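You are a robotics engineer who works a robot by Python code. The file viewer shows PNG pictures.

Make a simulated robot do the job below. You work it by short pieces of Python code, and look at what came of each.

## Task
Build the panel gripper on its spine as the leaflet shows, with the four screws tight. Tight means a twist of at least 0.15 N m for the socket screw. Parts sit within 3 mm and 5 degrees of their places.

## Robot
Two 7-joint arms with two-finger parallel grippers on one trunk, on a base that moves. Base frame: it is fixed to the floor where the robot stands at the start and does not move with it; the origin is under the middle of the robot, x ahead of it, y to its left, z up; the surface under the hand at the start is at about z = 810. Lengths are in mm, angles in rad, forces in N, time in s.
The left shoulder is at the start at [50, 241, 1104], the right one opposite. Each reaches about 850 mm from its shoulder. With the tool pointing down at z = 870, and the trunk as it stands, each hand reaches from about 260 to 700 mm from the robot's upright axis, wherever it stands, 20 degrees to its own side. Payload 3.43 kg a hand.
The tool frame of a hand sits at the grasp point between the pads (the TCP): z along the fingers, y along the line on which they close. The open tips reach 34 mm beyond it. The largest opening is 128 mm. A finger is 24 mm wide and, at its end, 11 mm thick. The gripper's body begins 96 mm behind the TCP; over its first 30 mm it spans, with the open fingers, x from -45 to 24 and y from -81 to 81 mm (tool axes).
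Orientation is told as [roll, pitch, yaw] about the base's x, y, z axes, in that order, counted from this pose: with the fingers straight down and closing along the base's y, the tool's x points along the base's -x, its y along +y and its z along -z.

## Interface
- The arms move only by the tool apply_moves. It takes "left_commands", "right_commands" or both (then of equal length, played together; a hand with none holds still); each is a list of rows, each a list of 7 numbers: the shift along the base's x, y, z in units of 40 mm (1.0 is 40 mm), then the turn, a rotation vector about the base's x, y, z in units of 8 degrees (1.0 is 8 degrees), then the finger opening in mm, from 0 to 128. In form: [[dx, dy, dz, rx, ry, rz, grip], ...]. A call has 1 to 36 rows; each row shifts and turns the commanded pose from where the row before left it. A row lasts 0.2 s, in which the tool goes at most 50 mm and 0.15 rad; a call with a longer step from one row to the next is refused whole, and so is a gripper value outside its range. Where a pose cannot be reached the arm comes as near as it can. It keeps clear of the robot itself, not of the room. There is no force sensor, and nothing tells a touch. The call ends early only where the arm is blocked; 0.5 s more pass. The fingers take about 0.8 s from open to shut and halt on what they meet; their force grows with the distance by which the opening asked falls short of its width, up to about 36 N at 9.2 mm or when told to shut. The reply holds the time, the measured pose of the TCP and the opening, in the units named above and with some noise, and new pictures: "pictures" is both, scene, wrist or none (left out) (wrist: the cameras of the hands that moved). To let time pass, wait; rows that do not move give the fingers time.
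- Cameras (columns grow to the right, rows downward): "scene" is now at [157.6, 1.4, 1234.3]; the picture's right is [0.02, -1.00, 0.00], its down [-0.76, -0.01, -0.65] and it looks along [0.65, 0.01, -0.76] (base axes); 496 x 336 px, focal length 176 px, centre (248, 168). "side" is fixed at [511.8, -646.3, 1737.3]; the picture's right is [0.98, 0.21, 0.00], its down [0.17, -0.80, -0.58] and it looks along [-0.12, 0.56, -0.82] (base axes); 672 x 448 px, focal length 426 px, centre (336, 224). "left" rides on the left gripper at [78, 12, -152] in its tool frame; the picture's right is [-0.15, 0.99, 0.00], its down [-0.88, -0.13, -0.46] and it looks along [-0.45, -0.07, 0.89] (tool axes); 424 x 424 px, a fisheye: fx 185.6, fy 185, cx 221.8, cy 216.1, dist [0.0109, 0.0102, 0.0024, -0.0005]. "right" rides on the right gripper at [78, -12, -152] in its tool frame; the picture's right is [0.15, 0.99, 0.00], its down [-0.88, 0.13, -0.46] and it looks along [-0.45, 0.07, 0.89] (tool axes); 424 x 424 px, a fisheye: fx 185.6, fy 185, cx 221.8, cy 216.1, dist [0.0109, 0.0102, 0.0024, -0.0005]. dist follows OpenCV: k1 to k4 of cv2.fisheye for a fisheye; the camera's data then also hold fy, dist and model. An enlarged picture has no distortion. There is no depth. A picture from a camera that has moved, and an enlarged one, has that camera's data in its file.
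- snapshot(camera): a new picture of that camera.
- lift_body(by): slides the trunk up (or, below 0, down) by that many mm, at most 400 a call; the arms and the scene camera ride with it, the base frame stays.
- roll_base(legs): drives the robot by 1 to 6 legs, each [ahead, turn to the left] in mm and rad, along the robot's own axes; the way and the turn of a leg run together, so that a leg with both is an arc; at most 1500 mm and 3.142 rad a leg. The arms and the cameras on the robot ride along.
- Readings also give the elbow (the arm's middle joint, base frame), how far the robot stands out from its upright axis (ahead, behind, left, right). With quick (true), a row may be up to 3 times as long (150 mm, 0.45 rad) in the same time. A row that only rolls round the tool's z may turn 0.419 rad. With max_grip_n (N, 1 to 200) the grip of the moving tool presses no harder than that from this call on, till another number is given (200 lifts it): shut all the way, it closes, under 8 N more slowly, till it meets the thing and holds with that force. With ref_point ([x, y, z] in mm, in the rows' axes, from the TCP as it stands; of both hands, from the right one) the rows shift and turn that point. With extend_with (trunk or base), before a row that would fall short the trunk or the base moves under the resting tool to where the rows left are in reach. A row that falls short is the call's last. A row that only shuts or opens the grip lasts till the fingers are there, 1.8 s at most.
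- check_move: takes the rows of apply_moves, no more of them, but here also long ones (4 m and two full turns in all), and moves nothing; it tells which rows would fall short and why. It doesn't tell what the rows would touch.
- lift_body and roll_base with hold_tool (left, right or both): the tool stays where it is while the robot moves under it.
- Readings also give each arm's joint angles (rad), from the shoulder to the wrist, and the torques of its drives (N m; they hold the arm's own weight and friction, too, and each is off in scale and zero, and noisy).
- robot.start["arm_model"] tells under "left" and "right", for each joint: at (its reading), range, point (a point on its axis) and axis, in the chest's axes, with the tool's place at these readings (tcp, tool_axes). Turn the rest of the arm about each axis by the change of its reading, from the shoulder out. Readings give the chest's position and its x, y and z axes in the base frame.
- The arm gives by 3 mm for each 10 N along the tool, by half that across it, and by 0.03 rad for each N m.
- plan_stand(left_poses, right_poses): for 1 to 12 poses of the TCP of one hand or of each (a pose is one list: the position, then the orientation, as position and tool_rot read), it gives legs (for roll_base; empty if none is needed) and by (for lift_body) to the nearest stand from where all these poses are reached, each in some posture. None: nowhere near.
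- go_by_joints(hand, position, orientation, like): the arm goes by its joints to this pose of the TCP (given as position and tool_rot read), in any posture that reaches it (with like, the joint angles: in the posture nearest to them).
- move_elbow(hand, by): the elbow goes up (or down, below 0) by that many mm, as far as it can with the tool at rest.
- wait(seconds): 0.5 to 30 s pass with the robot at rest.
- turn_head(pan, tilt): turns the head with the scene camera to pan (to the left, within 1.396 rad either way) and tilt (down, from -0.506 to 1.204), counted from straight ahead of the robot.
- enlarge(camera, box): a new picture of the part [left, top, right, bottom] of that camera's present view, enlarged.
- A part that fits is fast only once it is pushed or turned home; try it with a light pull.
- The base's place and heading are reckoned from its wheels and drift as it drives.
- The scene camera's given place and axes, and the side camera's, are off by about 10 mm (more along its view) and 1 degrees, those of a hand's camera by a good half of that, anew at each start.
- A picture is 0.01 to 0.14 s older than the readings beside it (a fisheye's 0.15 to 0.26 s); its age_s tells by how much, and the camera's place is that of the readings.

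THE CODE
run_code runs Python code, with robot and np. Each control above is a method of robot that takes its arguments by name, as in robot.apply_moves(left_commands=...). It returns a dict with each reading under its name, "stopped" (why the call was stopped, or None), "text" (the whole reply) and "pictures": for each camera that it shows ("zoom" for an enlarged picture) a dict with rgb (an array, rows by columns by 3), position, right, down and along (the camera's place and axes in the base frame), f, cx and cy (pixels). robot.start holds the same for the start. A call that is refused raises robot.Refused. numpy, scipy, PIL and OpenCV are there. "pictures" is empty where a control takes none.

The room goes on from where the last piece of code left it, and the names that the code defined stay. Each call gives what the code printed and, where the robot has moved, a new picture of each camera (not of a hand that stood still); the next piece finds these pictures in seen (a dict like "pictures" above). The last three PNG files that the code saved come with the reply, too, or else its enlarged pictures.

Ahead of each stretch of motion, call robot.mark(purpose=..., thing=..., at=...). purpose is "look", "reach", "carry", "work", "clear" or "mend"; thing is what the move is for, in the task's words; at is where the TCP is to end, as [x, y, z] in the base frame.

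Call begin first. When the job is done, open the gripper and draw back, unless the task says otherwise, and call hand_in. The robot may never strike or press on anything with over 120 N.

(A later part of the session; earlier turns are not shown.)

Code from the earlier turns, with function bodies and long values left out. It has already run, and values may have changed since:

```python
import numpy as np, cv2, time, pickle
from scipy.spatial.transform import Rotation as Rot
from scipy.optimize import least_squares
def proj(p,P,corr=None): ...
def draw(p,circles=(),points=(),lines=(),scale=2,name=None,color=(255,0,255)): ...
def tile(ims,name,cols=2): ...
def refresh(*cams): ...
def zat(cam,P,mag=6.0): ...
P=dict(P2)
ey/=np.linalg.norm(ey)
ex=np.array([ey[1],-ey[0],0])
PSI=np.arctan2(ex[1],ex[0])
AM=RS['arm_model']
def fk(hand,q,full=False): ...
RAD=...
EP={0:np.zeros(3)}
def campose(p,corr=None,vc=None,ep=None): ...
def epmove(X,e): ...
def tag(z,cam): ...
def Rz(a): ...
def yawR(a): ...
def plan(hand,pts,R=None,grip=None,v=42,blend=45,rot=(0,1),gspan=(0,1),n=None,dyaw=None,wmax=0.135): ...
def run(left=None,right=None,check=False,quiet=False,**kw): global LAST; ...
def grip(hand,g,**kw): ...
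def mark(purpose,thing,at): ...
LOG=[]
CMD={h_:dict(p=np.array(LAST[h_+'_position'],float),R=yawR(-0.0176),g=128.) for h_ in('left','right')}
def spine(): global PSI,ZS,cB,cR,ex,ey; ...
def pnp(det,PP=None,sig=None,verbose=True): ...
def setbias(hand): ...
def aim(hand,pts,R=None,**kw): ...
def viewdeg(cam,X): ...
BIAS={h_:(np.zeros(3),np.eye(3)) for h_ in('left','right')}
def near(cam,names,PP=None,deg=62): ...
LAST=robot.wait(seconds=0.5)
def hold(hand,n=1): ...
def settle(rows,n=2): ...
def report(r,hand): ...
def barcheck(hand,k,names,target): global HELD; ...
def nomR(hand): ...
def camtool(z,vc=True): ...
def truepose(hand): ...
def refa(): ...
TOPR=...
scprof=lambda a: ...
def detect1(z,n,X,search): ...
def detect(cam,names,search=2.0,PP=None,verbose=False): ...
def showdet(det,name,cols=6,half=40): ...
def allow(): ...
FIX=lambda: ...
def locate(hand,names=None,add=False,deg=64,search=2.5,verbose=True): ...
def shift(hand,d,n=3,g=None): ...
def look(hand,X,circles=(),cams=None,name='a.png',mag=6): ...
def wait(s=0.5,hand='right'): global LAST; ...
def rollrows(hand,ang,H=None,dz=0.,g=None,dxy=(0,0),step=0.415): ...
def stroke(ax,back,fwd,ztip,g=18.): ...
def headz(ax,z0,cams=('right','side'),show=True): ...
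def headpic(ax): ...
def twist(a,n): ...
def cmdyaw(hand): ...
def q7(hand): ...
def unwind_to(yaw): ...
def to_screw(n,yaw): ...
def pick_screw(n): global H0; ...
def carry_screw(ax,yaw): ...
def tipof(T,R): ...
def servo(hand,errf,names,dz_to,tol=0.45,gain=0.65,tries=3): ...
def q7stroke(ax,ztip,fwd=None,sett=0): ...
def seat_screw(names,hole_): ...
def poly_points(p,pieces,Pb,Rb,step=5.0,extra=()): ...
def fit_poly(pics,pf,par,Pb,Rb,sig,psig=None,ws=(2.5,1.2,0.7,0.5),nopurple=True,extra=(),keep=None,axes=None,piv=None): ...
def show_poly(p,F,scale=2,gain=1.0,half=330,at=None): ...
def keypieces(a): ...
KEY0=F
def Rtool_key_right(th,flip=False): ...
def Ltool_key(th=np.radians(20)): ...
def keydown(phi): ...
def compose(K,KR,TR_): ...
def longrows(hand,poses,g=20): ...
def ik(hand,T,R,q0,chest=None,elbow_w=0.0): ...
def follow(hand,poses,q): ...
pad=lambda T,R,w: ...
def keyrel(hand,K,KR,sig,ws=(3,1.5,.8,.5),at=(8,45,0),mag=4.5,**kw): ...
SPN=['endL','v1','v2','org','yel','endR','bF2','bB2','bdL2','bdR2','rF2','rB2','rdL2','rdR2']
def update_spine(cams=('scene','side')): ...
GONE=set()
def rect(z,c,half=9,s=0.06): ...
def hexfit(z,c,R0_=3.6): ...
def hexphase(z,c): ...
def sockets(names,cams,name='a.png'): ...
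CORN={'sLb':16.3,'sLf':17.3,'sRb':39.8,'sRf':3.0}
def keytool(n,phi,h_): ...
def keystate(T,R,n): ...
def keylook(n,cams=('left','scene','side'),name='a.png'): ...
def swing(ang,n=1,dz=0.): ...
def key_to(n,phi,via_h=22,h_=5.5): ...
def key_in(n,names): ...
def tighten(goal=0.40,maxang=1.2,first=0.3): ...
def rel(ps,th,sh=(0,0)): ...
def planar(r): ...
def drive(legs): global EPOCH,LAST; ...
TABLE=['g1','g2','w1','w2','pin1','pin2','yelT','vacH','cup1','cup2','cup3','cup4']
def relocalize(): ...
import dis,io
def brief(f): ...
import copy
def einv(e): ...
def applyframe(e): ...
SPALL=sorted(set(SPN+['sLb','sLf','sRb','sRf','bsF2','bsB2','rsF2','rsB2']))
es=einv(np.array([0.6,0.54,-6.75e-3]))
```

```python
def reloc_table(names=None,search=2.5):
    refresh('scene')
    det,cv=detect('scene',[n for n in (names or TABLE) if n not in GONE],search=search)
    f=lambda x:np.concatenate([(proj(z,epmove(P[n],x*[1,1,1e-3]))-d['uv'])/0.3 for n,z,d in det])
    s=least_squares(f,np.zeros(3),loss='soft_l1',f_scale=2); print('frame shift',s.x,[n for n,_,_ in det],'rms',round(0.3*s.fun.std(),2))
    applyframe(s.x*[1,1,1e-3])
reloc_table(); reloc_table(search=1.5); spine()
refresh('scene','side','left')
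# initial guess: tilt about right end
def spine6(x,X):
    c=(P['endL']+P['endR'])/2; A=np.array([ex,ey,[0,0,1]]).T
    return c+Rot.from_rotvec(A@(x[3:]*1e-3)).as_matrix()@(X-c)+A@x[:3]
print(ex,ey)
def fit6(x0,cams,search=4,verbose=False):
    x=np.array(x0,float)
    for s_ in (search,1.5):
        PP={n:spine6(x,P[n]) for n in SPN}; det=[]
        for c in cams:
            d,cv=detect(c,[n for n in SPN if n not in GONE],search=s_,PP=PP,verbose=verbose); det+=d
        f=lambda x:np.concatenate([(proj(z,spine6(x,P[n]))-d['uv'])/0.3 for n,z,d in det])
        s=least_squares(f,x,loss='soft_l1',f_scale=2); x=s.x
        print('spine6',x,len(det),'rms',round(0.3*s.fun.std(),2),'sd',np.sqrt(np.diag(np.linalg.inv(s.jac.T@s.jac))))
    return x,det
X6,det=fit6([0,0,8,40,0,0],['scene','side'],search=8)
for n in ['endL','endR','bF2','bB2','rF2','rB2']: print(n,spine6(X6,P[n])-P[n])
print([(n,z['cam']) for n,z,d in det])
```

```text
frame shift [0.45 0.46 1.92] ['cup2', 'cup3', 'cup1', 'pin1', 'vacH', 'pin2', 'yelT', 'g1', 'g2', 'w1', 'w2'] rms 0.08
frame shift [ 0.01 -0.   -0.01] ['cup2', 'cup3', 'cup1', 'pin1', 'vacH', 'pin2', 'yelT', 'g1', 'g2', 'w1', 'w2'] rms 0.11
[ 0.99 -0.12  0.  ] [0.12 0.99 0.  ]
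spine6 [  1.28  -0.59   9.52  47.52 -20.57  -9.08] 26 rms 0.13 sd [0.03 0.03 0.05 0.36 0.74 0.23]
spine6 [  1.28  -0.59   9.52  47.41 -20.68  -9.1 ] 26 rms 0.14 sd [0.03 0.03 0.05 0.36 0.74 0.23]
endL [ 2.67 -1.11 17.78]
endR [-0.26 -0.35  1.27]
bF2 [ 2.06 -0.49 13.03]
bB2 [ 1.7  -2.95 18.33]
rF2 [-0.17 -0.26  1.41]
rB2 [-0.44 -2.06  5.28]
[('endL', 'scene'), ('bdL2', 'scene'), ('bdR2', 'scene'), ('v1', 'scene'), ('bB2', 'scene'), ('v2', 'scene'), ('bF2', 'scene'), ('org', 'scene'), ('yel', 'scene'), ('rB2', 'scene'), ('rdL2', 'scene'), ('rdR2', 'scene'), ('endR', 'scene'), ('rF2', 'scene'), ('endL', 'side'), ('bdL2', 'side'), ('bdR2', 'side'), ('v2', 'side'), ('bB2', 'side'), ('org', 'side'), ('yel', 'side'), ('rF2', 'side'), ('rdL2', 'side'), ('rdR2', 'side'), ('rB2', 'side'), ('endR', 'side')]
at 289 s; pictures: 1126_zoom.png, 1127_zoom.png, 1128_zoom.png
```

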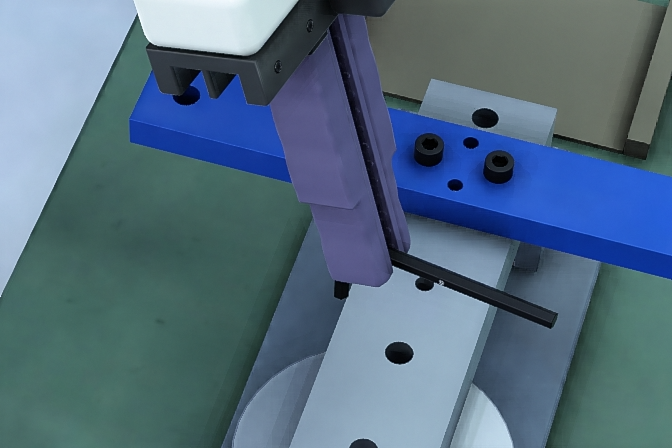

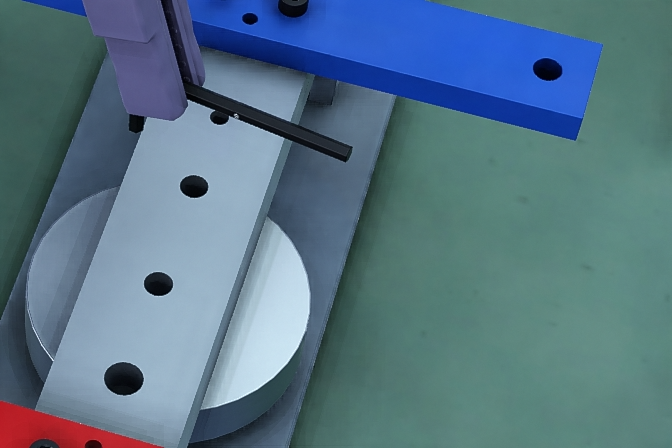

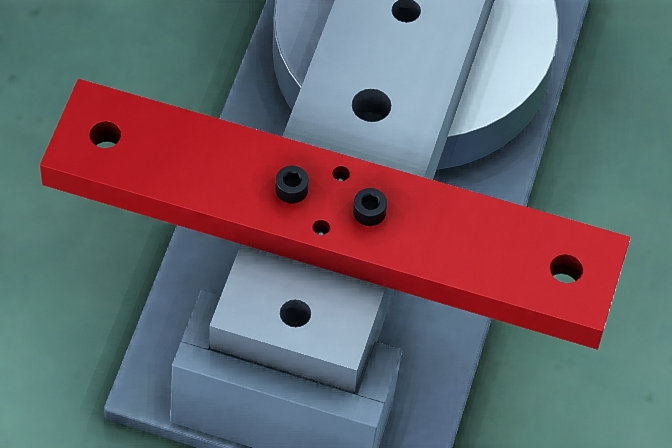

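```python
A6=np.array([ex,ey,[0,0,1]]).T; c6=(P['endL']+P['endR'])/2
Rs=Rot.from_rotvec(A6@(X6[3:]*1e-3)).as_matrix()@A6; Cs=c6+A6@X6[:3]
def sbox(a):
    w,l,h_=a; return [np.array([[sx*w/2,sy*l/2,-sz*h_] for sx in(-1,1) for sy in(-1,1) for sz in(0,1)])]
zs=[zat('scene',(500,200,870),5),zat('scene',(470,-110,870),5),zat('side',(480,-110,870),6)]
print(np.linalg.norm(P['endL']-P['endR']))
ims=[]
for z in zs:
    V=sbox([60,390,30])[0]@Rs.T+Cs
    L=[(V[i],V[j]) for i in range(8) for j in range(i+1,8) if bin(i^j).count('1')==1]
    ims.append(draw(z,lines=L,scale=1.4))
tile(ims,'a.png',2)
print(CMD['right'],CMD['left'],BIAS)
for f in [longrows,ik,follow,fk,keytool,keystate,key_to,key_in,tighten,swing]: brief(f)
```

```text
347.80333937731103
{'p': array([ 378.64, -337.36, 1090.  ]), 'R': array([[ 0.69,  0.  ,  0.73],
       [-0.73,  0.  ,  0.69],
       [ 0.  , -1.  ,  0.  ]]), 'g': 22.0} {'p': array([473.38,  59.31, 998.12]), 'R': array([[-0.9 ,  0.31,  0.32],
       [ 0.29,  0.95, -0.11],
       [-0.34, -0.01, -0.94]]), 'g': 0} {'left': (array([ 0.66,  0.65, -0.04]), array([[ 1.  ,  0.01,  0.01],
       [-0.01,  1.  , -0.  ],
       [-0.01,  0.  ,  1.  ]])), 'right': (array([-0.5, -1.5,  0. ]), array([[1., 0., 0.],
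       [0., 1., 0.],
       [0., 0., 1.]]))}
longrows ('hand', 'poses', 'g') (20,)
 CMD hand [] =>('c', 'c'); p [] c R [] =>('R', 'p'); bli0 =>rows; poses get_iter for_iter =>q; len q ()1 3 compare_o pop_jump_ q 2 [] =>rv; Rot from_rotvec rv ()1 as_matrix ()0 R @ =>Rn; jump_forw q 1 [] =>Rn; Rot from_matrix ('Rn', 'R') T @ ()1 as_rotvec ()0 =>rv; rows append bli0 map float q 0 [] p - 40 / ()2 list_exte map float np degrees rv ()1 8 / ()2 list_exte g list_appe ()1 q 0 [] Rn =>('R', 'p'); jump_back end_for rows return_va

ik ('hand', 'T', 'R', 'q0', 'chest', 'elbow_w') (None, 0.0)
 chest pop_jump_ np array LAST chest position [] ()1 jump_forw chest =>ch; np array LAST chest axes [] ()1 T =>A; np array AM hand [] range [] ()1 =>rg; A R T ch hand q0 btu6 <code> make_func set_funct =>f; least_squares f np clip q0 rg None None bsl2 0 btu2 [] 0.01 + rg None None bsl2 1 btu2 [] 0.01 - ()3 rg None None bsl2 0 btu2 [] rg None None bsl2 1 btu2 [] btu2 ('bounds',) call_kw =>('s', 's'); x np linalg norm s fun None 6 binary_sl ()1 btu2 return_va
   fk hand q ()2 unpack_se =>('t', 'r'); np r_ ch A t @ + T - 200 Rot from_matrix A r @ R T @ ()1 as_rotvec ()0 * 0.3 q q0 - * btu3 [] return_va

follow ('hand', 'poses', 'q') None
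 CMD hand [] =>('c', 'c'); p [] c R [] =>('R', 'p'); bli0 =>out; poses get_iter for_iter =>ps; len ps ()1 3 compare_o pop_jump_ ps 2 [] jump_forw Rot from_matrix ps 1 [] R T @ ()1 as_rotvec ()0 =>rv; 0 =>worst; np linspace 0 1 9 ()3 1 None binary_sl get_iter for_iter =>t; ik ('hand', 'p') ps 0 [] p - t * + Rot from_rotvec ('rv', 't') * ()1 as_matrix ()0 R @ q ()4 unpack_se =>('q', 'e'); max ('worst', 'e') ()2 =>worst; jump_back end_for ps 0 [] Rot from_rotvec rv ()1 as_matrix ()0 R @ =>('R', 'p'); print    q round worst 1 ()2 ()3 jump_back end_for return_co

fk ('hand', 'q', 'full') (False,)
 AM hand [] =>m; np eye 3 ()1 =>R; np zeros 3 ()1 =>t; bli0 =>pts; bli0 =>axs; range 7 ()1 get_iter for_iter =>i; np array m axis [] i [] ()1 =>('a', 'a'); np linalg norm a ()1 / =>a; np array m point [] i [] ()1 =>p; pts append ('R', 'p') @ t + ()1 axs append ('R', 'a') @ ()1 Rot from_rotvec ('a', 'q') i [] m at [] i [] - * ()1 as_matrix ()0 =>('Ri', 'R'); ('p', 'Ri') p @ - @ t + =>('t', 'R'); Ri @ =>R; jump_back end_for R np array m tcp [] ()1 @ t + =>('T', 'R'); np array m tool_axes [] ()1 T @ =>Rt; full to_bool pop_jump_ ('T', 'Rt') np array pts ()1 np array axs ()1 btu4 return_va ('T', 'Rt') btu2 return_va

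keytool ('n', 'phi', 'h_') None
 keydown np radians phi ()1 ()1 =>('KR', 'KR'); HL 1 [] T @ =>R; up P n [] ZH h_ + KLS + ()2 R HL 0 [] @ - R btu2 return_va

keystate ('T', 'R', 'n') None
 R HL 1 [] @ =>('KR', 'T'); R HL 0 [] @ + KR None None bsl2 0 btu2 [] KLS * + =>('tip', 'tip'); up P n [] ZH ()2 - np degrees np arctan2 KR (1, 1) [] KR (0, 1) [] ()2 ()1 np degrees KR None 2 bsl2 0 btu2 [] ()1 btu3 return_va

key_to ('n', 'phi', 'via_h', 'h_') (22, 5.5)
 swing -0.03 ()1 =>ease; CMD left [] =>c; dict c ()1 =>sv; commit left ease ()2 keytool ('n', 'phi') h_ ()3 unpack_se =>('Tt', 'Rt'); mark carry hex key keytool ('n', 'phi') -4 ()3 0 [] ()3 BIAS left [] 0 [] =>('b', 'Tt'); 2 [] h_ - via_h + =>zt; shift left bli0 (0, 0, 8) list_exte 2 ('n',) call_kw =>lift; 0.075 lift 0 [] 2 =>None; 0.125 lift 1 [] 2 =>None; commit left lift ()2 aim left up c p [] b + zt ()2 up ('Tt', 'zt') ()2 Tt bli3 ('Rt', 'via_h') 30 compare_o pop_jump_ 8 jump_forw 25 via_h 30 compare_o pop_jump_ 22 jump_forw 34 (0.05, 0.8) ('R', 'blend', 'v', 'rot') call_kw =>rows; c update sv ()1 ('ease', 'lift') + rows + return_va

key_in ('n', 'names') None
 servo left n btu1 <code> make_func set_funct names 1.0 0.4 0.8 3 ('tol', 'gain', 'tries') call_kw =>e; print keystate bli0 truepose left ()1 list_exte n list_appe call_intr call_func ()1 np hypot e None 2 binary_sl call_func 0.65 compare_o pop_jump_ None raise_var run settle shift left e 0 [] unary_neg 0.5 * e 1 [] unary_neg 0.5 * e 2 [] unary_neg 4.8 - bli3 3 ('n',) call_kw 2 ()2 ('left',) call_kw =>r; print r left_joint torques [] ()1 locate left names ()2 unpack_se =>('T', 'R'); keystate ('T', 'R') n ()3 =>st; print st ()1 keylook n ()1 st return_va
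   keystate ('T', 'R') n ()3 0 [] return_va

tighten ('goal', 'maxang', 'first') (0.4, 1.2, 0.3)
 0 =>tot; 0 =>('tau', 'first'); =>st; ('tot', 'maxang') compare_o extended_ pop_jump_ run swing st int np ceil st 0.11 / ()1 ()1 ()2 True ('left', 'quiet') call_kw =>('r', 'tot'); st += =>tot; base7 r left_joint torques [] 6 [] - 0.94 / =>tau; toolpose r left ()2 unpack_se =>('T', 'R'); Rot from_matrix R CMD left [] R [] T @ ()1 as_rotvec ()0 2 [] =>lag; print np degrees tot ()1 5.1f format_wi  deg  twist  tau 5.2f format_wi  N m  lag  lag 1000 * 4.0f format_wi  mrad  w  r left_width [] format_si   err  T CMD left [] p [] - format_si  tq  r left_joint torques [] 4 None binary_sl format_si bst11 ()1 ('tau', 'goal') compare_o pop_jump_ ('tot', 'tau') btu2 return_va float np clip goal 0.04 + tau - 0.06 0.2 ()3 ()1 =>st; ('tot', 'maxang') compare_o pop_jump_ extended_ jump_back ('tot', 'tau') btu2 return_va

swing ('ang', 'n', 'dz') (1, 0.0)
 CMD left [] =>('c', 'c'); R [] copy ()0 =>R; HL 0 [] HL 1 [] KLS 2 - 0 0 bli3 @ + =>H; bli0 =>rows; range n ()1 get_iter for_iter =>k; Rz ang unary_neg n / ()1 =>('D', 'R'); H @ ('D', 'R') @ H @ - 0 0 ('dz', 'n') / bli3 + =>('d', 'D'); R @ =>('R', 'rows'); append bli0 map float d 40 / ()2 list_exte 0 list_appe 0 list_appe float np degrees ('ang', 'n') / ()1 unary_neg 8 / ()1 list_appe 0.0 list_appe ()1 jump_back end_for rows return_va
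at 289 s; pictures: a.png
```

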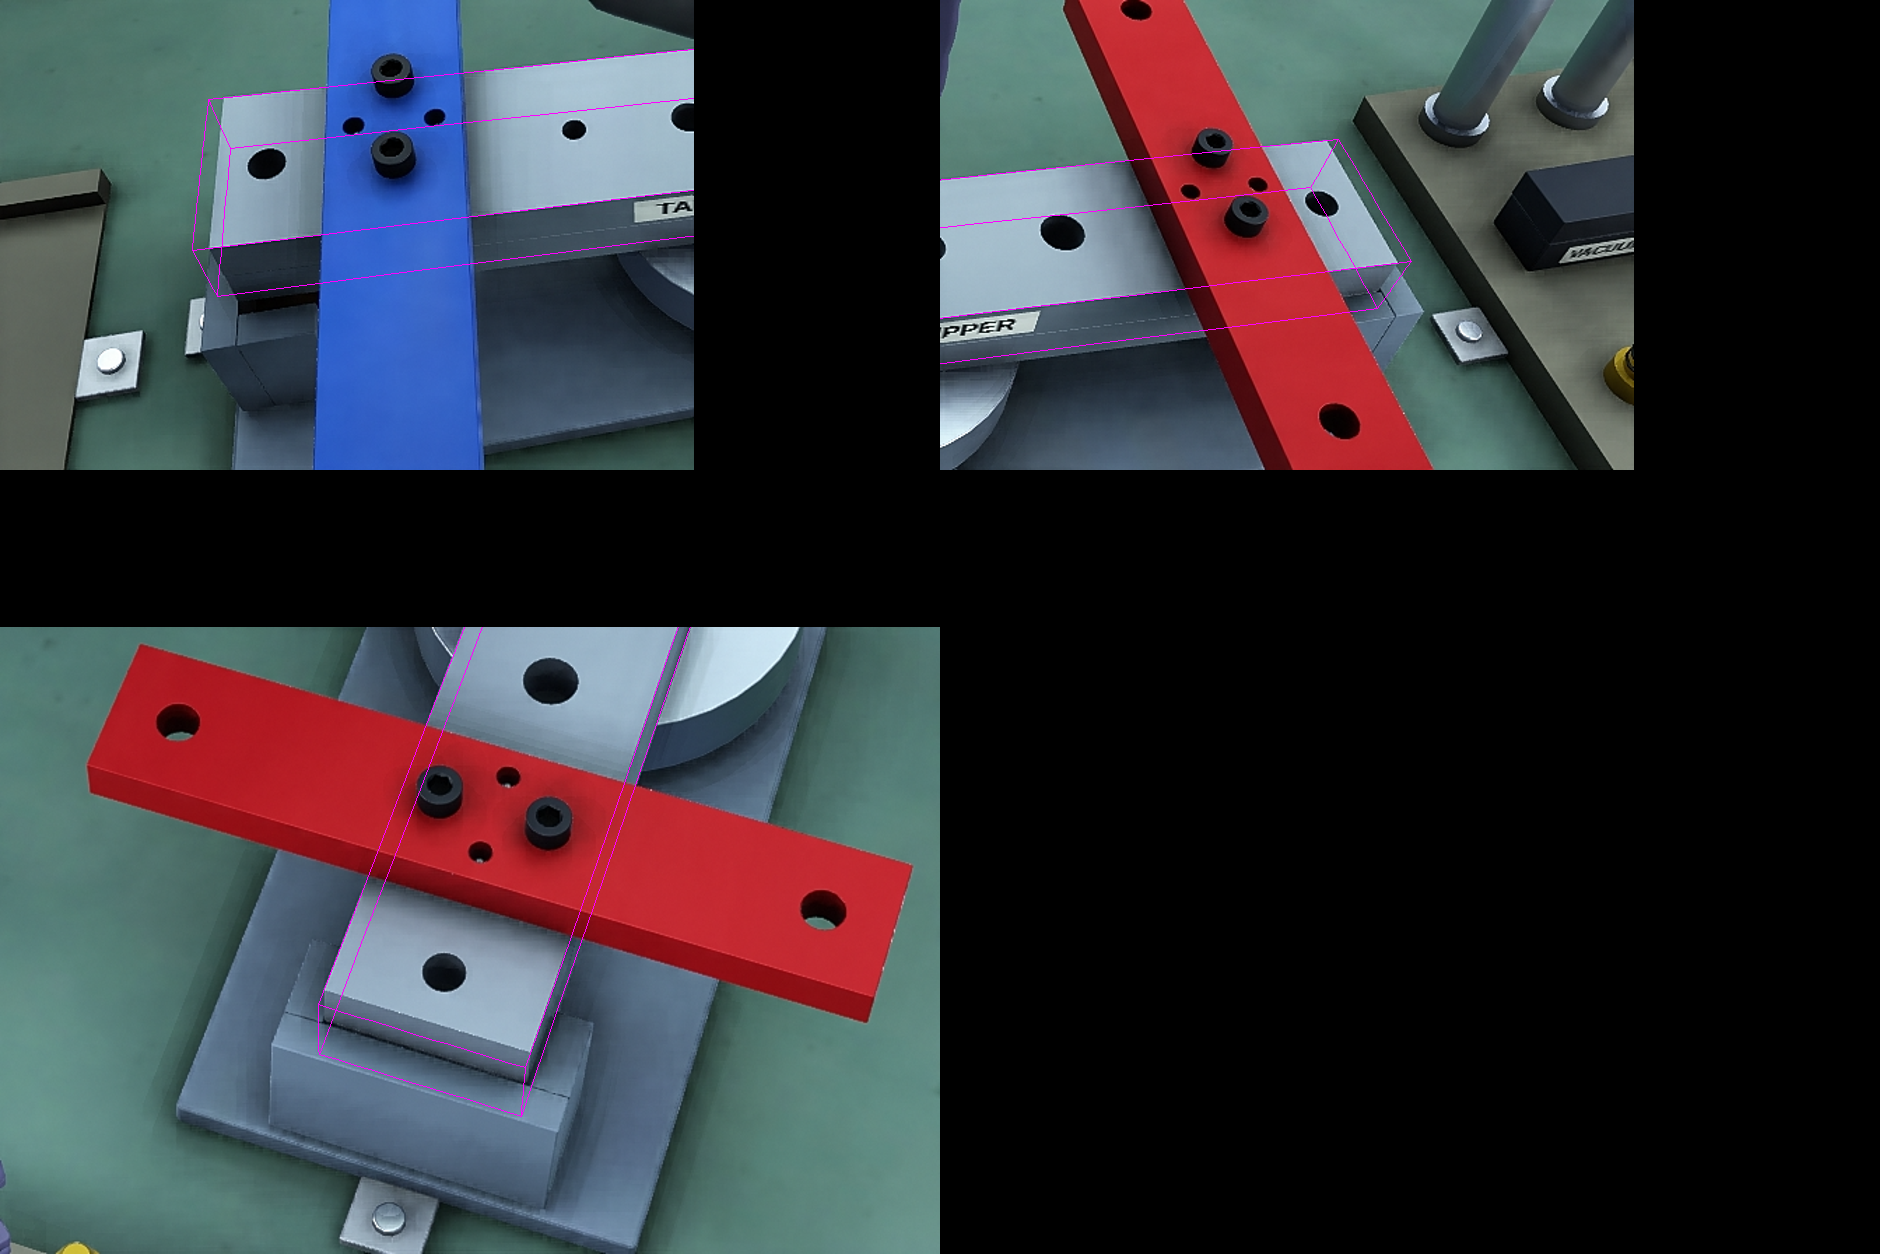

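```python
G=Cs+Rs@[0,84,4]; print(G,np.degrees(PSI))
q=np.array(LAST['right_joint angles'])
for yw in (PSI+np.pi/2,PSI-np.pi/2):
  for tl in (0,15):
    R=Rot.from_rotvec(ex*np.radians(tl)).as_matrix()@yawR(yw)
    poses=[(G+[-20,-120,110],R),(G+[0,0,70],R),(G,R),(G+[-3,0,-18],R)]
    print(np.degrees(yw).round(),tl,R[:,2],np.degrees(Rot.from_matrix(R@CMD['right']['R'].T).magnitude()).round())
    print(robot.check_move(right_commands=longrows('right',poses,80))['text'][:600]); follow('right',poses,q)
print(AM['right']['range'])
print(robot.check_move(left_commands=longrows('left',[(np.array([480,330,1030.]),CMD['left']['R'])],0))['text'])
```

```text
[508.08 129.64 893.07] -6.872250935279683
83.0 0 [ 0.  0. -1.] 100.0
right hand would fall short: row 2, 3, 4 (row 2: the arm would meet the other arm; short by 10.0 mm and 0.0 rad; the last pose is in reach with the trunk moved by -150.0 mm; with extend_with the robot looks for a place from which the rows are in reach)
   [-1.15  2.57  1.48  1.83 -1.21  1.44  2.63] 45.2
   [-1.15  2.57  1.38  2.01 -1.27  1.04  2.77] 118.0
   [-1.15  2.57  1.2   2.06 -1.35  0.87  2.78] 126.5
   [-1.15  2.57  1.16  2.08 -1.38  0.83  2.79] 129.0
83.0 15 [ 0.03  0.26 -0.97] 95.0
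right hand would fall short: row 2, 3, 4 (row 2: the arm would meet the other arm; short by 10.0 mm and 0.0 rad; the last pose is in reach with the trunk moved by -100.0 mm; with extend_with the robot looks for a place from which the rows are in reach)
   [-1.15  2.57  1.43  1.74 -1.06  1.34  2.51] 13.0
   [-1.15  2.57  1.32  1.97 -1.16  0.9   2.69] 85.4
   [-1.15  2.57  1.14  2.03 -1.24  0.72  2.69] 96.4
   [-1.15  2.57  1.1   2.05 -1.26  0.68  2.69] 99.6
-97.0 0 [ 0.  0. -1.] 145.0
right hand would fall short: row 2, 3, 4 (row 2: the arm would meet the other arm; short by 18.0 mm and 0.0 rad; the last pose is in reach with the trunk moved by -150.0 mm; with extend_with the robot looks for a place from which the rows are in reach)
   [-1.15  2.57  1.48  1.83 -1.21  1.44 -0.52] 45.1
   [-1.15  2.57  1.38  2.01 -1.27  1.04 -0.37] 117.9
   [-1.15  2.57  1.2   2.06 -1.35  0.87 -0.36] 126.5
   [-1.15  2.57  1.16  2.08 -1.38  0.83 -0.35] 129.0
-97.0 15 [ 0.03  0.26 -0.97] 135.0
right hand would fall short: row 2, 3, 4 (row 2: the arm would meet the other arm; short by 11.0 mm and 0.0 rad; the last pose is in reach with the trunk moved by -100.0 mm; with extend_with the robot looks for a place from which the rows are in reach)
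   [-1.15  2.57  1.43  1.74 -1.06  1.34 -0.63] 13.0
   [-1.15  2.57  1.32  1.97 -1.16  0.9  -0.45] 85.3
   [-1.15  2.57  1.14  2.03 -1.24  0.72 -0.46] 96.4
   [-1.15  2.57  1.1   2.05 -1.26  0.68 -0.45] 99.6
[[-1.15192, 2.96706], [-0.40143, 2.56563], [-2.56563, 2.56563], [0.03491, 2.51327], [-2.86234, 2.86234], [-2.00713, 2.00713], [-3.00197, 3.00197]]
every row is in reach
at 289 s; pictures: scene, side
```

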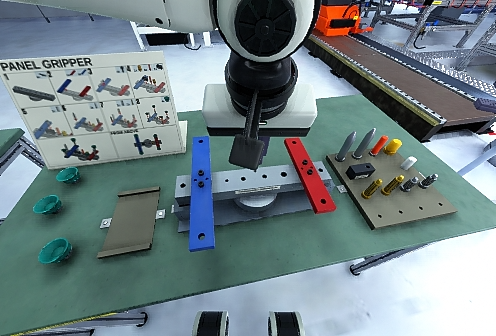

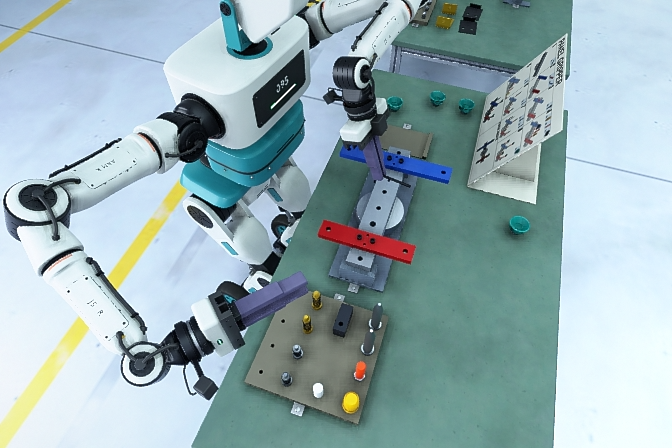

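```python
LW=np.array([490,340,1030.])
for yw in (PSI+np.pi/2,):
  for tl in (0,15,25):
    R=Rot.from_rotvec(ex*np.radians(tl)).as_matrix()@yawR(yw)
    poses=[(CMD['right']['p'],CMD['right']['R']),(G+[-20,-120,110],R),(G+[0,0,70],R),(G,R),(G+[-3,0,-18],R)]
    lp=[(LW,CMD['left']['R'])]*5
    print(tl,robot.check_move(right_commands=longrows('right',poses,80),left_commands=longrows('left',lp,0))['text'][:700])
for l in LOG[::12]:
    print(l[0],l[1],l[2].round(),l[5])
```

```text
0 every row is in reach
15 every row is in reach
25 every row is in reach
left 10.1 [528. 396. 888.] [ 1.8   0.83 -1.8   1.9   1.7  -1.47  0.94]
right 30.0 [483. -85. 925.] [ 1.94  1.06 -1.81  2.03 -1.38  1.57 -2.09]
right 55.9 [496. -86. 927.] [ 2.16  0.98 -2.09  1.97 -1.29  1.44  2.75]
right 89.6 [495. -84. 926.] [ 2.1   1.   -2.03  1.98 -1.32  1.46  2.09]
right 143.8 [465. -81. 928.] [ 1.79  1.1  -1.62  2.09 -1.4   1.66  2.85]
right 204.3 [ 316. -409.  854.] [ 1.45  1.98 -1.54  1.83 -1.55  1.48 -1.62]
right 257.6 [790. -70. 835.] [ 1.46  0.48 -1.57  0.64 -1.22  1.07  2.34]
left 274.8 [527. 173. 950.] [ 2.02  0.12 -1.81  1.75  1.64 -1.43  1.9 ]
at 289 s; pictures: scene, side
```

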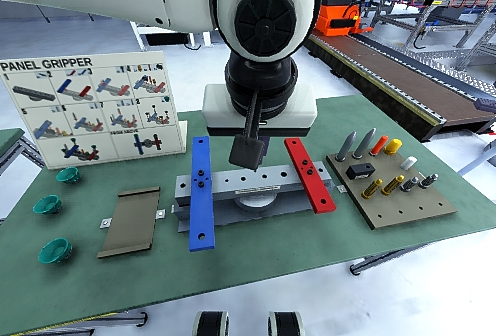

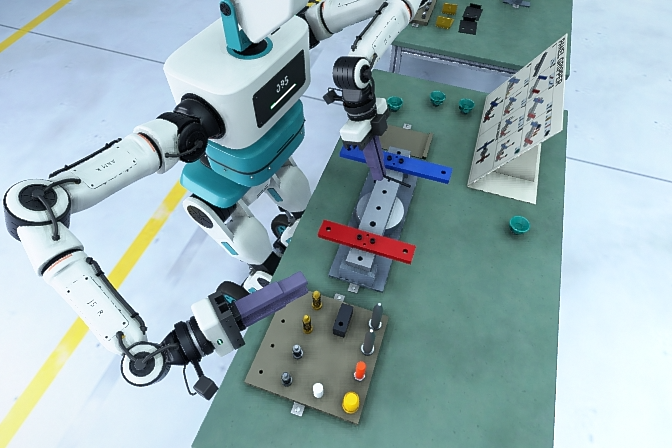

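```python
G=Cs+Rs@[0,80,5]; RG=Rot.from_rotvec(ex*np.radians(10)).as_matrix()@yawR(PSI+np.pi/2)
mark('mend','spine',G)
rr=aim('right',[G+[-10,-110,130],G-RG[:,2]*85,G],R=RG,grip=88,v=40,rot=(0,0.68),gspan=(0.1,1))
rl=plan('left',[LW],v=40)
print(len(rr),len(rl))
r=run(left=rl,right=settle(rr,2),check=True)
print(r['right_joint angles'],r['right_elbow'],r['right_joint torques'])
```

```text
22 10
t=296.5 left at [ 493.   339.2 1027.7] rot [-0.007, -0.345, -0.313] err [ 3.  -0.8 -2.3] mrad [ 1.  0. -1.] w=5.1 chestz=1101.9 
t=296.5 right at [505.5 122.7 895.5] rot [0.007, -0.174, 1.444] err [-2.54 -4.43  1.62] mrad [ 0.  7. -6.] w=87.9 chestz=1101.9 
[1.97, 0.094, -1.974, 1.559, -1.051, 1.087, 2.658] [332.7, -150.2, 1218.6] [16.56, 1.69, 4.46, -1.86, -0.03, -0.3, 0.04]
at 296 s; pictures: scene, right, left, side
```

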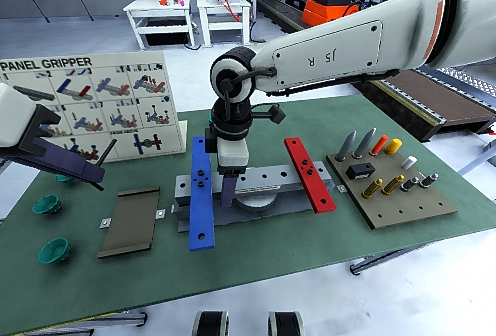

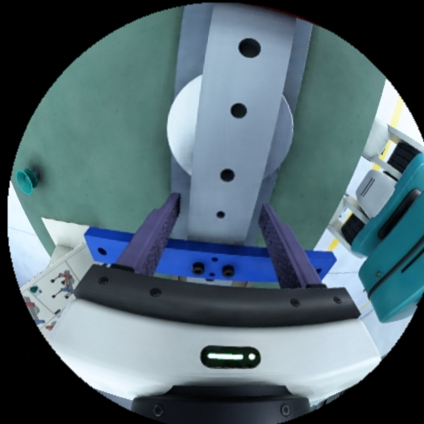

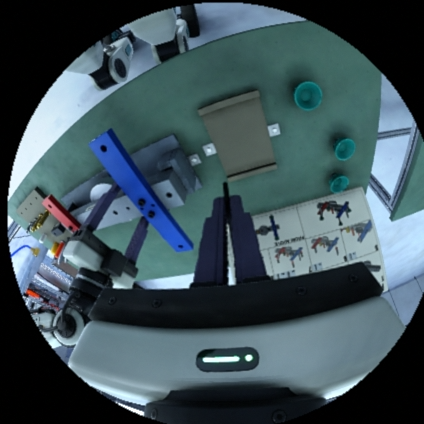

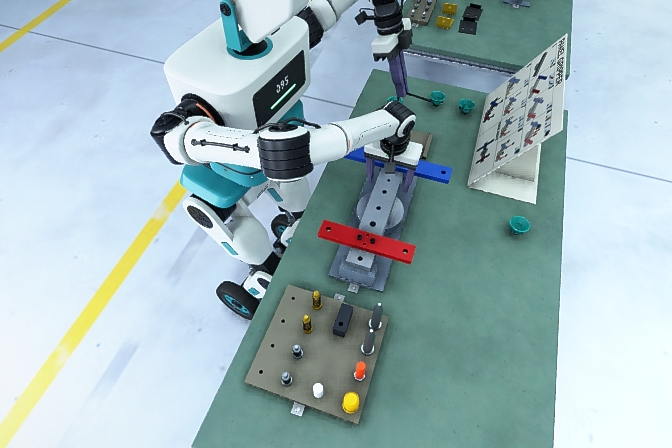

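```python
def locate6(hand,x6,names=None,search=4):
    refresh(hand); PP={n:spine6(x6,P[n]) for n in SPN}
    names=[n for n in (names or SPN) if n not in GONE and viewdeg(hand,PP[n])<62]
    for s_ in(search,1.5):
        det,cv=detect(hand,names,search=s_,PP=PP); pnp(det,PP)
    setbias(hand); return truepose(hand)
T,R=locate6('right',X6,['v1','v2','org','yel'])
print(Rs.T@(T-Cs), Rs.T@R, Rs.T@(T+R@[0,0,25]-Cs))
```

```text
pnp ('right', 296.5) 4 [ 0.85 -1.08  0.92 -1.04  0.05  0.02] sd [0.05 0.04 0.1 ] rms px 0.06
pnp ('right', 296.5) 4 [ 0.87 -1.07  0.92 -1.6   0.13 -0.29] sd [0.05 0.04 0.1 ] rms px 0.05
bias right [-1.59 -4.03  1.16] [ 0.2   6.91 -4.17]
[-0.73 77.41  6.3 ] [[ 0.   -1.   -0.03]
 [-0.99 -0.    0.13]
 [-0.13  0.03 -0.99]] [ -1.43  80.56 -18.49]
at 296 s; pictures: 1149_zoom.png, 1150_zoom.png, 1151_zoom.png
```

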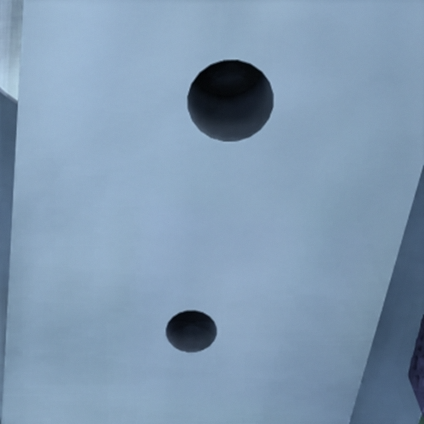

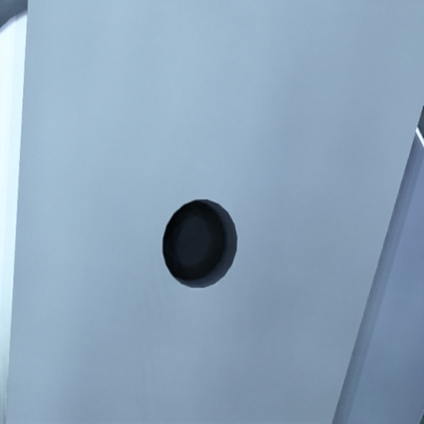

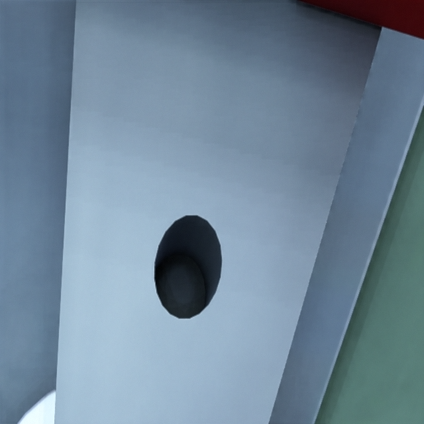

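```python
mark('mend','spine',G+[-3,0,-13])
r=grip('right',0); tq0=np.array(r['right_joint torques']); print(tq0)
r=run(right=settle(shift('right',-2.2*ex-1.2*ey+[0,0,4],n=3),2)); print(r['right_joint torques'])
refresh('scene','side')
X6b,det=fit6(X6,['scene','side'],search=5)
for n in ['endL','endR']: print(n,A6.T@(spine6(X6b,P[n])-P[n]))
z=zat('scene',(500,200,860),6)
```

```text
t=297.7 right at [508.2 121.2 894.2] rot [0.004, -0.177, 1.444] err [ 0.16 -5.93  0.32] mrad [ 3.  4. -6.] w=59.9 chestz=1101.9 
[16.51  1.31  5.05 -1.61  0.92  0.    0.06]
t=298.8 right at [508.2 121.1 894.3] rot [0.001, -0.178, 1.444] err [ 2.49 -5.1  -3.58] mrad [ 4.  1. -7.] w=59.9 chestz=1103.4 
[18.21, 1.48, 6.6, -0.83, 2.02, 0.52, 0.06]
spine6 [ 1.82 -0.66  9.47 50.62 -1.45 -7.81] 23 rms 0.15 sd [0.04 0.03 0.05 0.44 0.74 0.27]
spine6 [ 1.82 -0.67  9.47 50.54 -1.67 -7.88] 23 rms 0.14 sd [0.04 0.03 0.05 0.44 0.75 0.27]
endL [ 3.18 -0.89 18.25]
endR [ 0.46 -0.44  0.68]
at 299 s; pictures: scene, right, side, 1170_zoom.png, 1171_zoom.png, 1172_zoom.png
```

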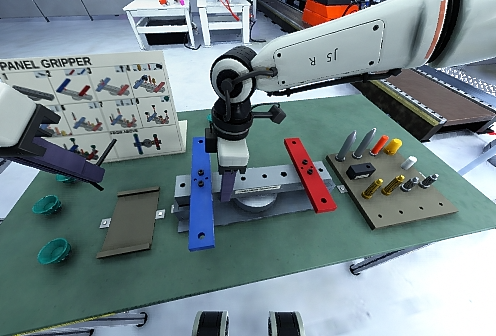

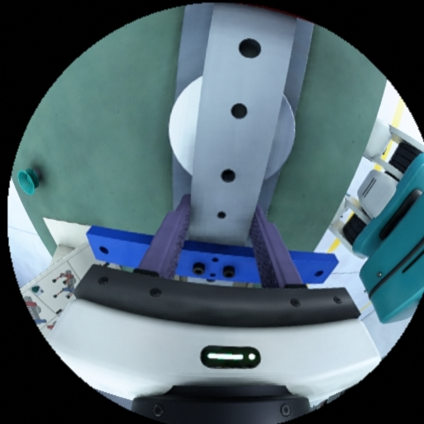

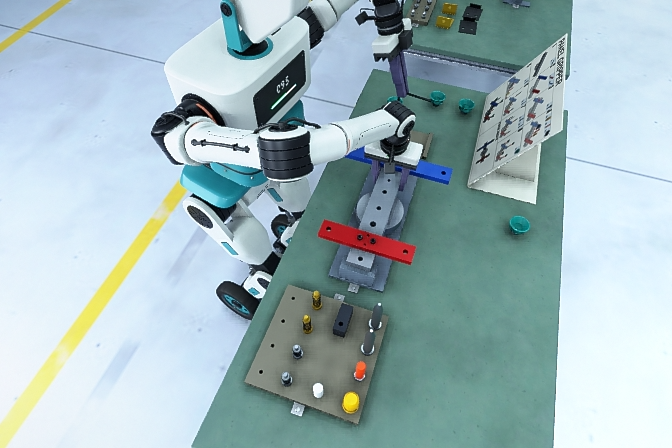

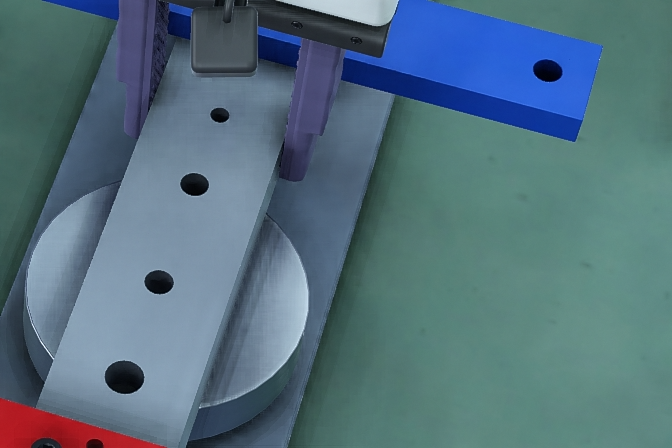

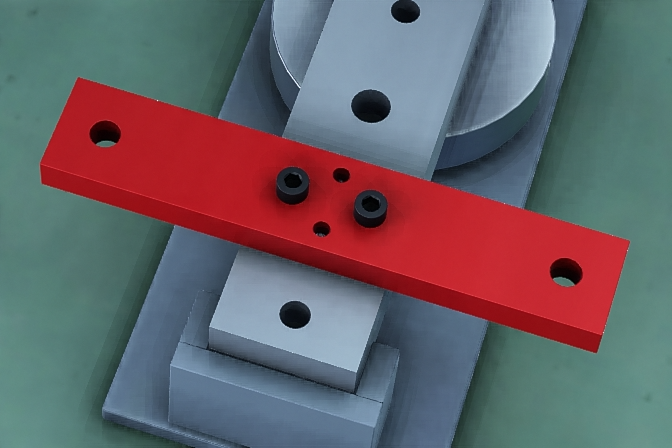

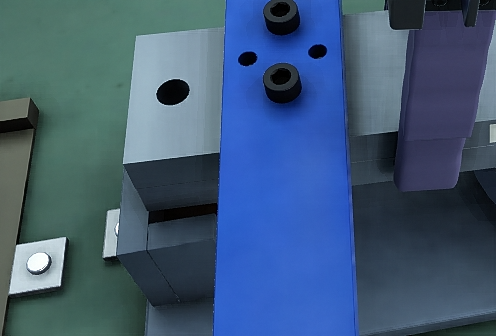

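```python
def spstate(x0,show=True):
    refresh('scene','side'); x,det=fit6(x0,['scene','side'],search=6)
    for n in ['endL','endR']: print(n,A6.T@(spine6(x,P[n])-P[n]))
    if show: zat('scene',(500,200,860),6)
    return x
r=run(right=settle(shift('right',[0,0,5],n=3),2)); print(r['right_joint torques'])
X6b=spstate(X6b)
```

```text
t=299.9 right at [505.  122.1 892. ] rot [0.004, -0.168, 1.453] err [ -0.71  -4.1  -10.88] mrad [-6.  5.  3.] w=59.9 chestz=1103.3 
[27.58, 5.6, 10.7, -4.65, 1.19, -0.28, 0.2]
spine6 [-0.34 -1.02  6.95 36.88  3.75  2.78] 23 rms 0.13 sd [0.04 0.03 0.05 0.44 0.75 0.27]
spine6 [-0.35 -1.02  6.93 36.69  4.05  2.73] 23 rms 0.12 sd [0.04 0.03 0.05 0.44 0.74 0.27]
endL [-0.81 -1.14 13.31]
endR [ 0.11 -0.91  0.55]
at 300 s; pictures: scene, right, side, 1191_zoom.png, 1192_zoom.png, 1193_zoom.png
```

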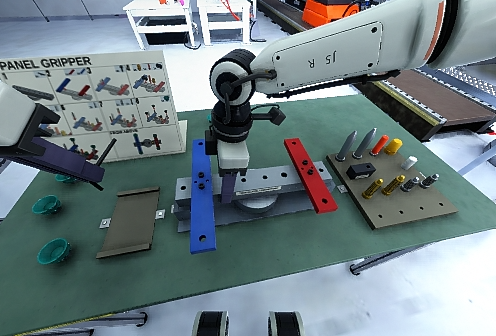

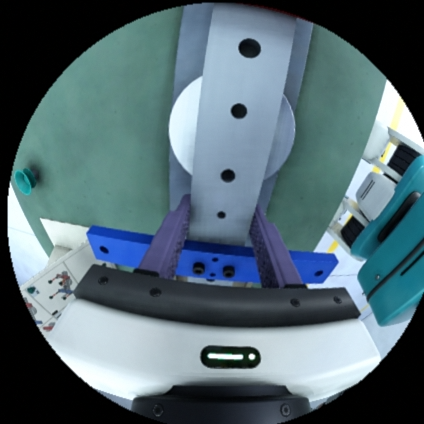

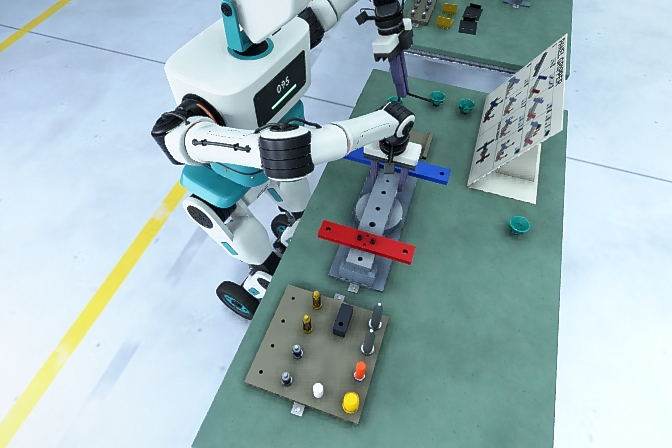

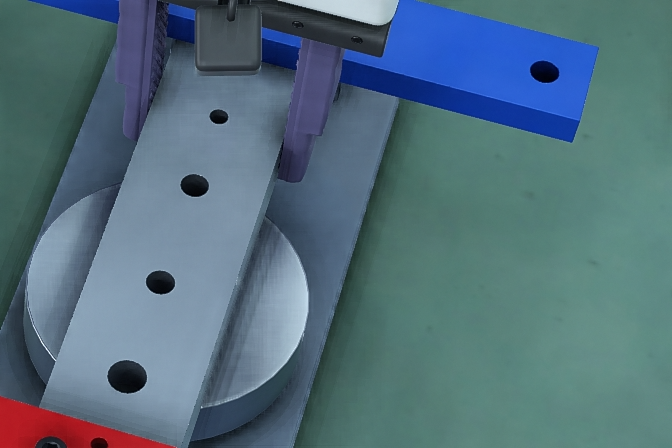

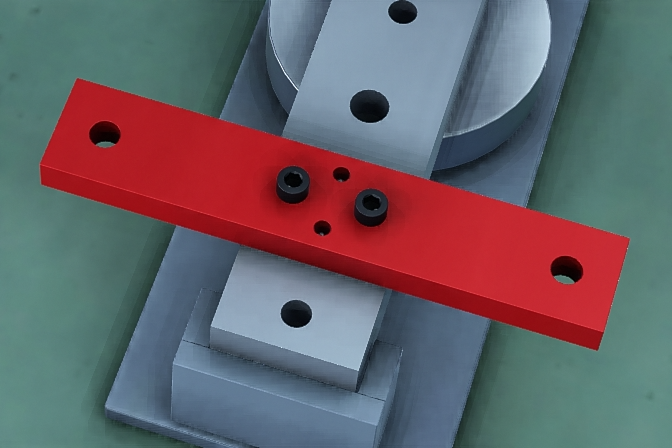

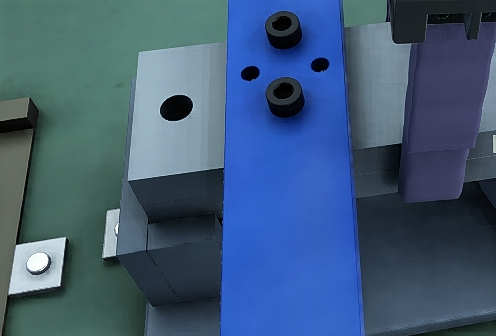

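```python
r=run(right=settle(shift('right',0.8*ex+[0,0,-23],n=6),2)); print(r['right_joint torques'])
X6c=spstate([0,-0.5,0,0,0,0])
```

```text
t=301.6 right at [505.5 123.  882.7] rot [0.001, -0.164, 1.453] err [-1.01 -3.11  2.82] mrad [-10.   2.   2.] w=59.9 chestz=1102.4 
[15.95, 1.87, 4.61, -3.75, -0.57, -1.7, 0.19]
spine6 [-0.51  0.38 -0.09 -0.22  0.28  2.44] 23 rms 0.13 sd [0.04 0.03 0.05 0.44 0.75 0.27]
spine6 [-0.52  0.39 -0.06 -0.19  0.32  2.41] 23 rms 0.13 sd [0.04 0.03 0.05 0.44 0.75 0.26]
endL [-0.94  0.39 -0.09]
endR [-0.1   0.39 -0.03]
at 302 s; pictures: scene, right, side, 1212_zoom.png, 1213_zoom.png, 1214_zoom.png
```

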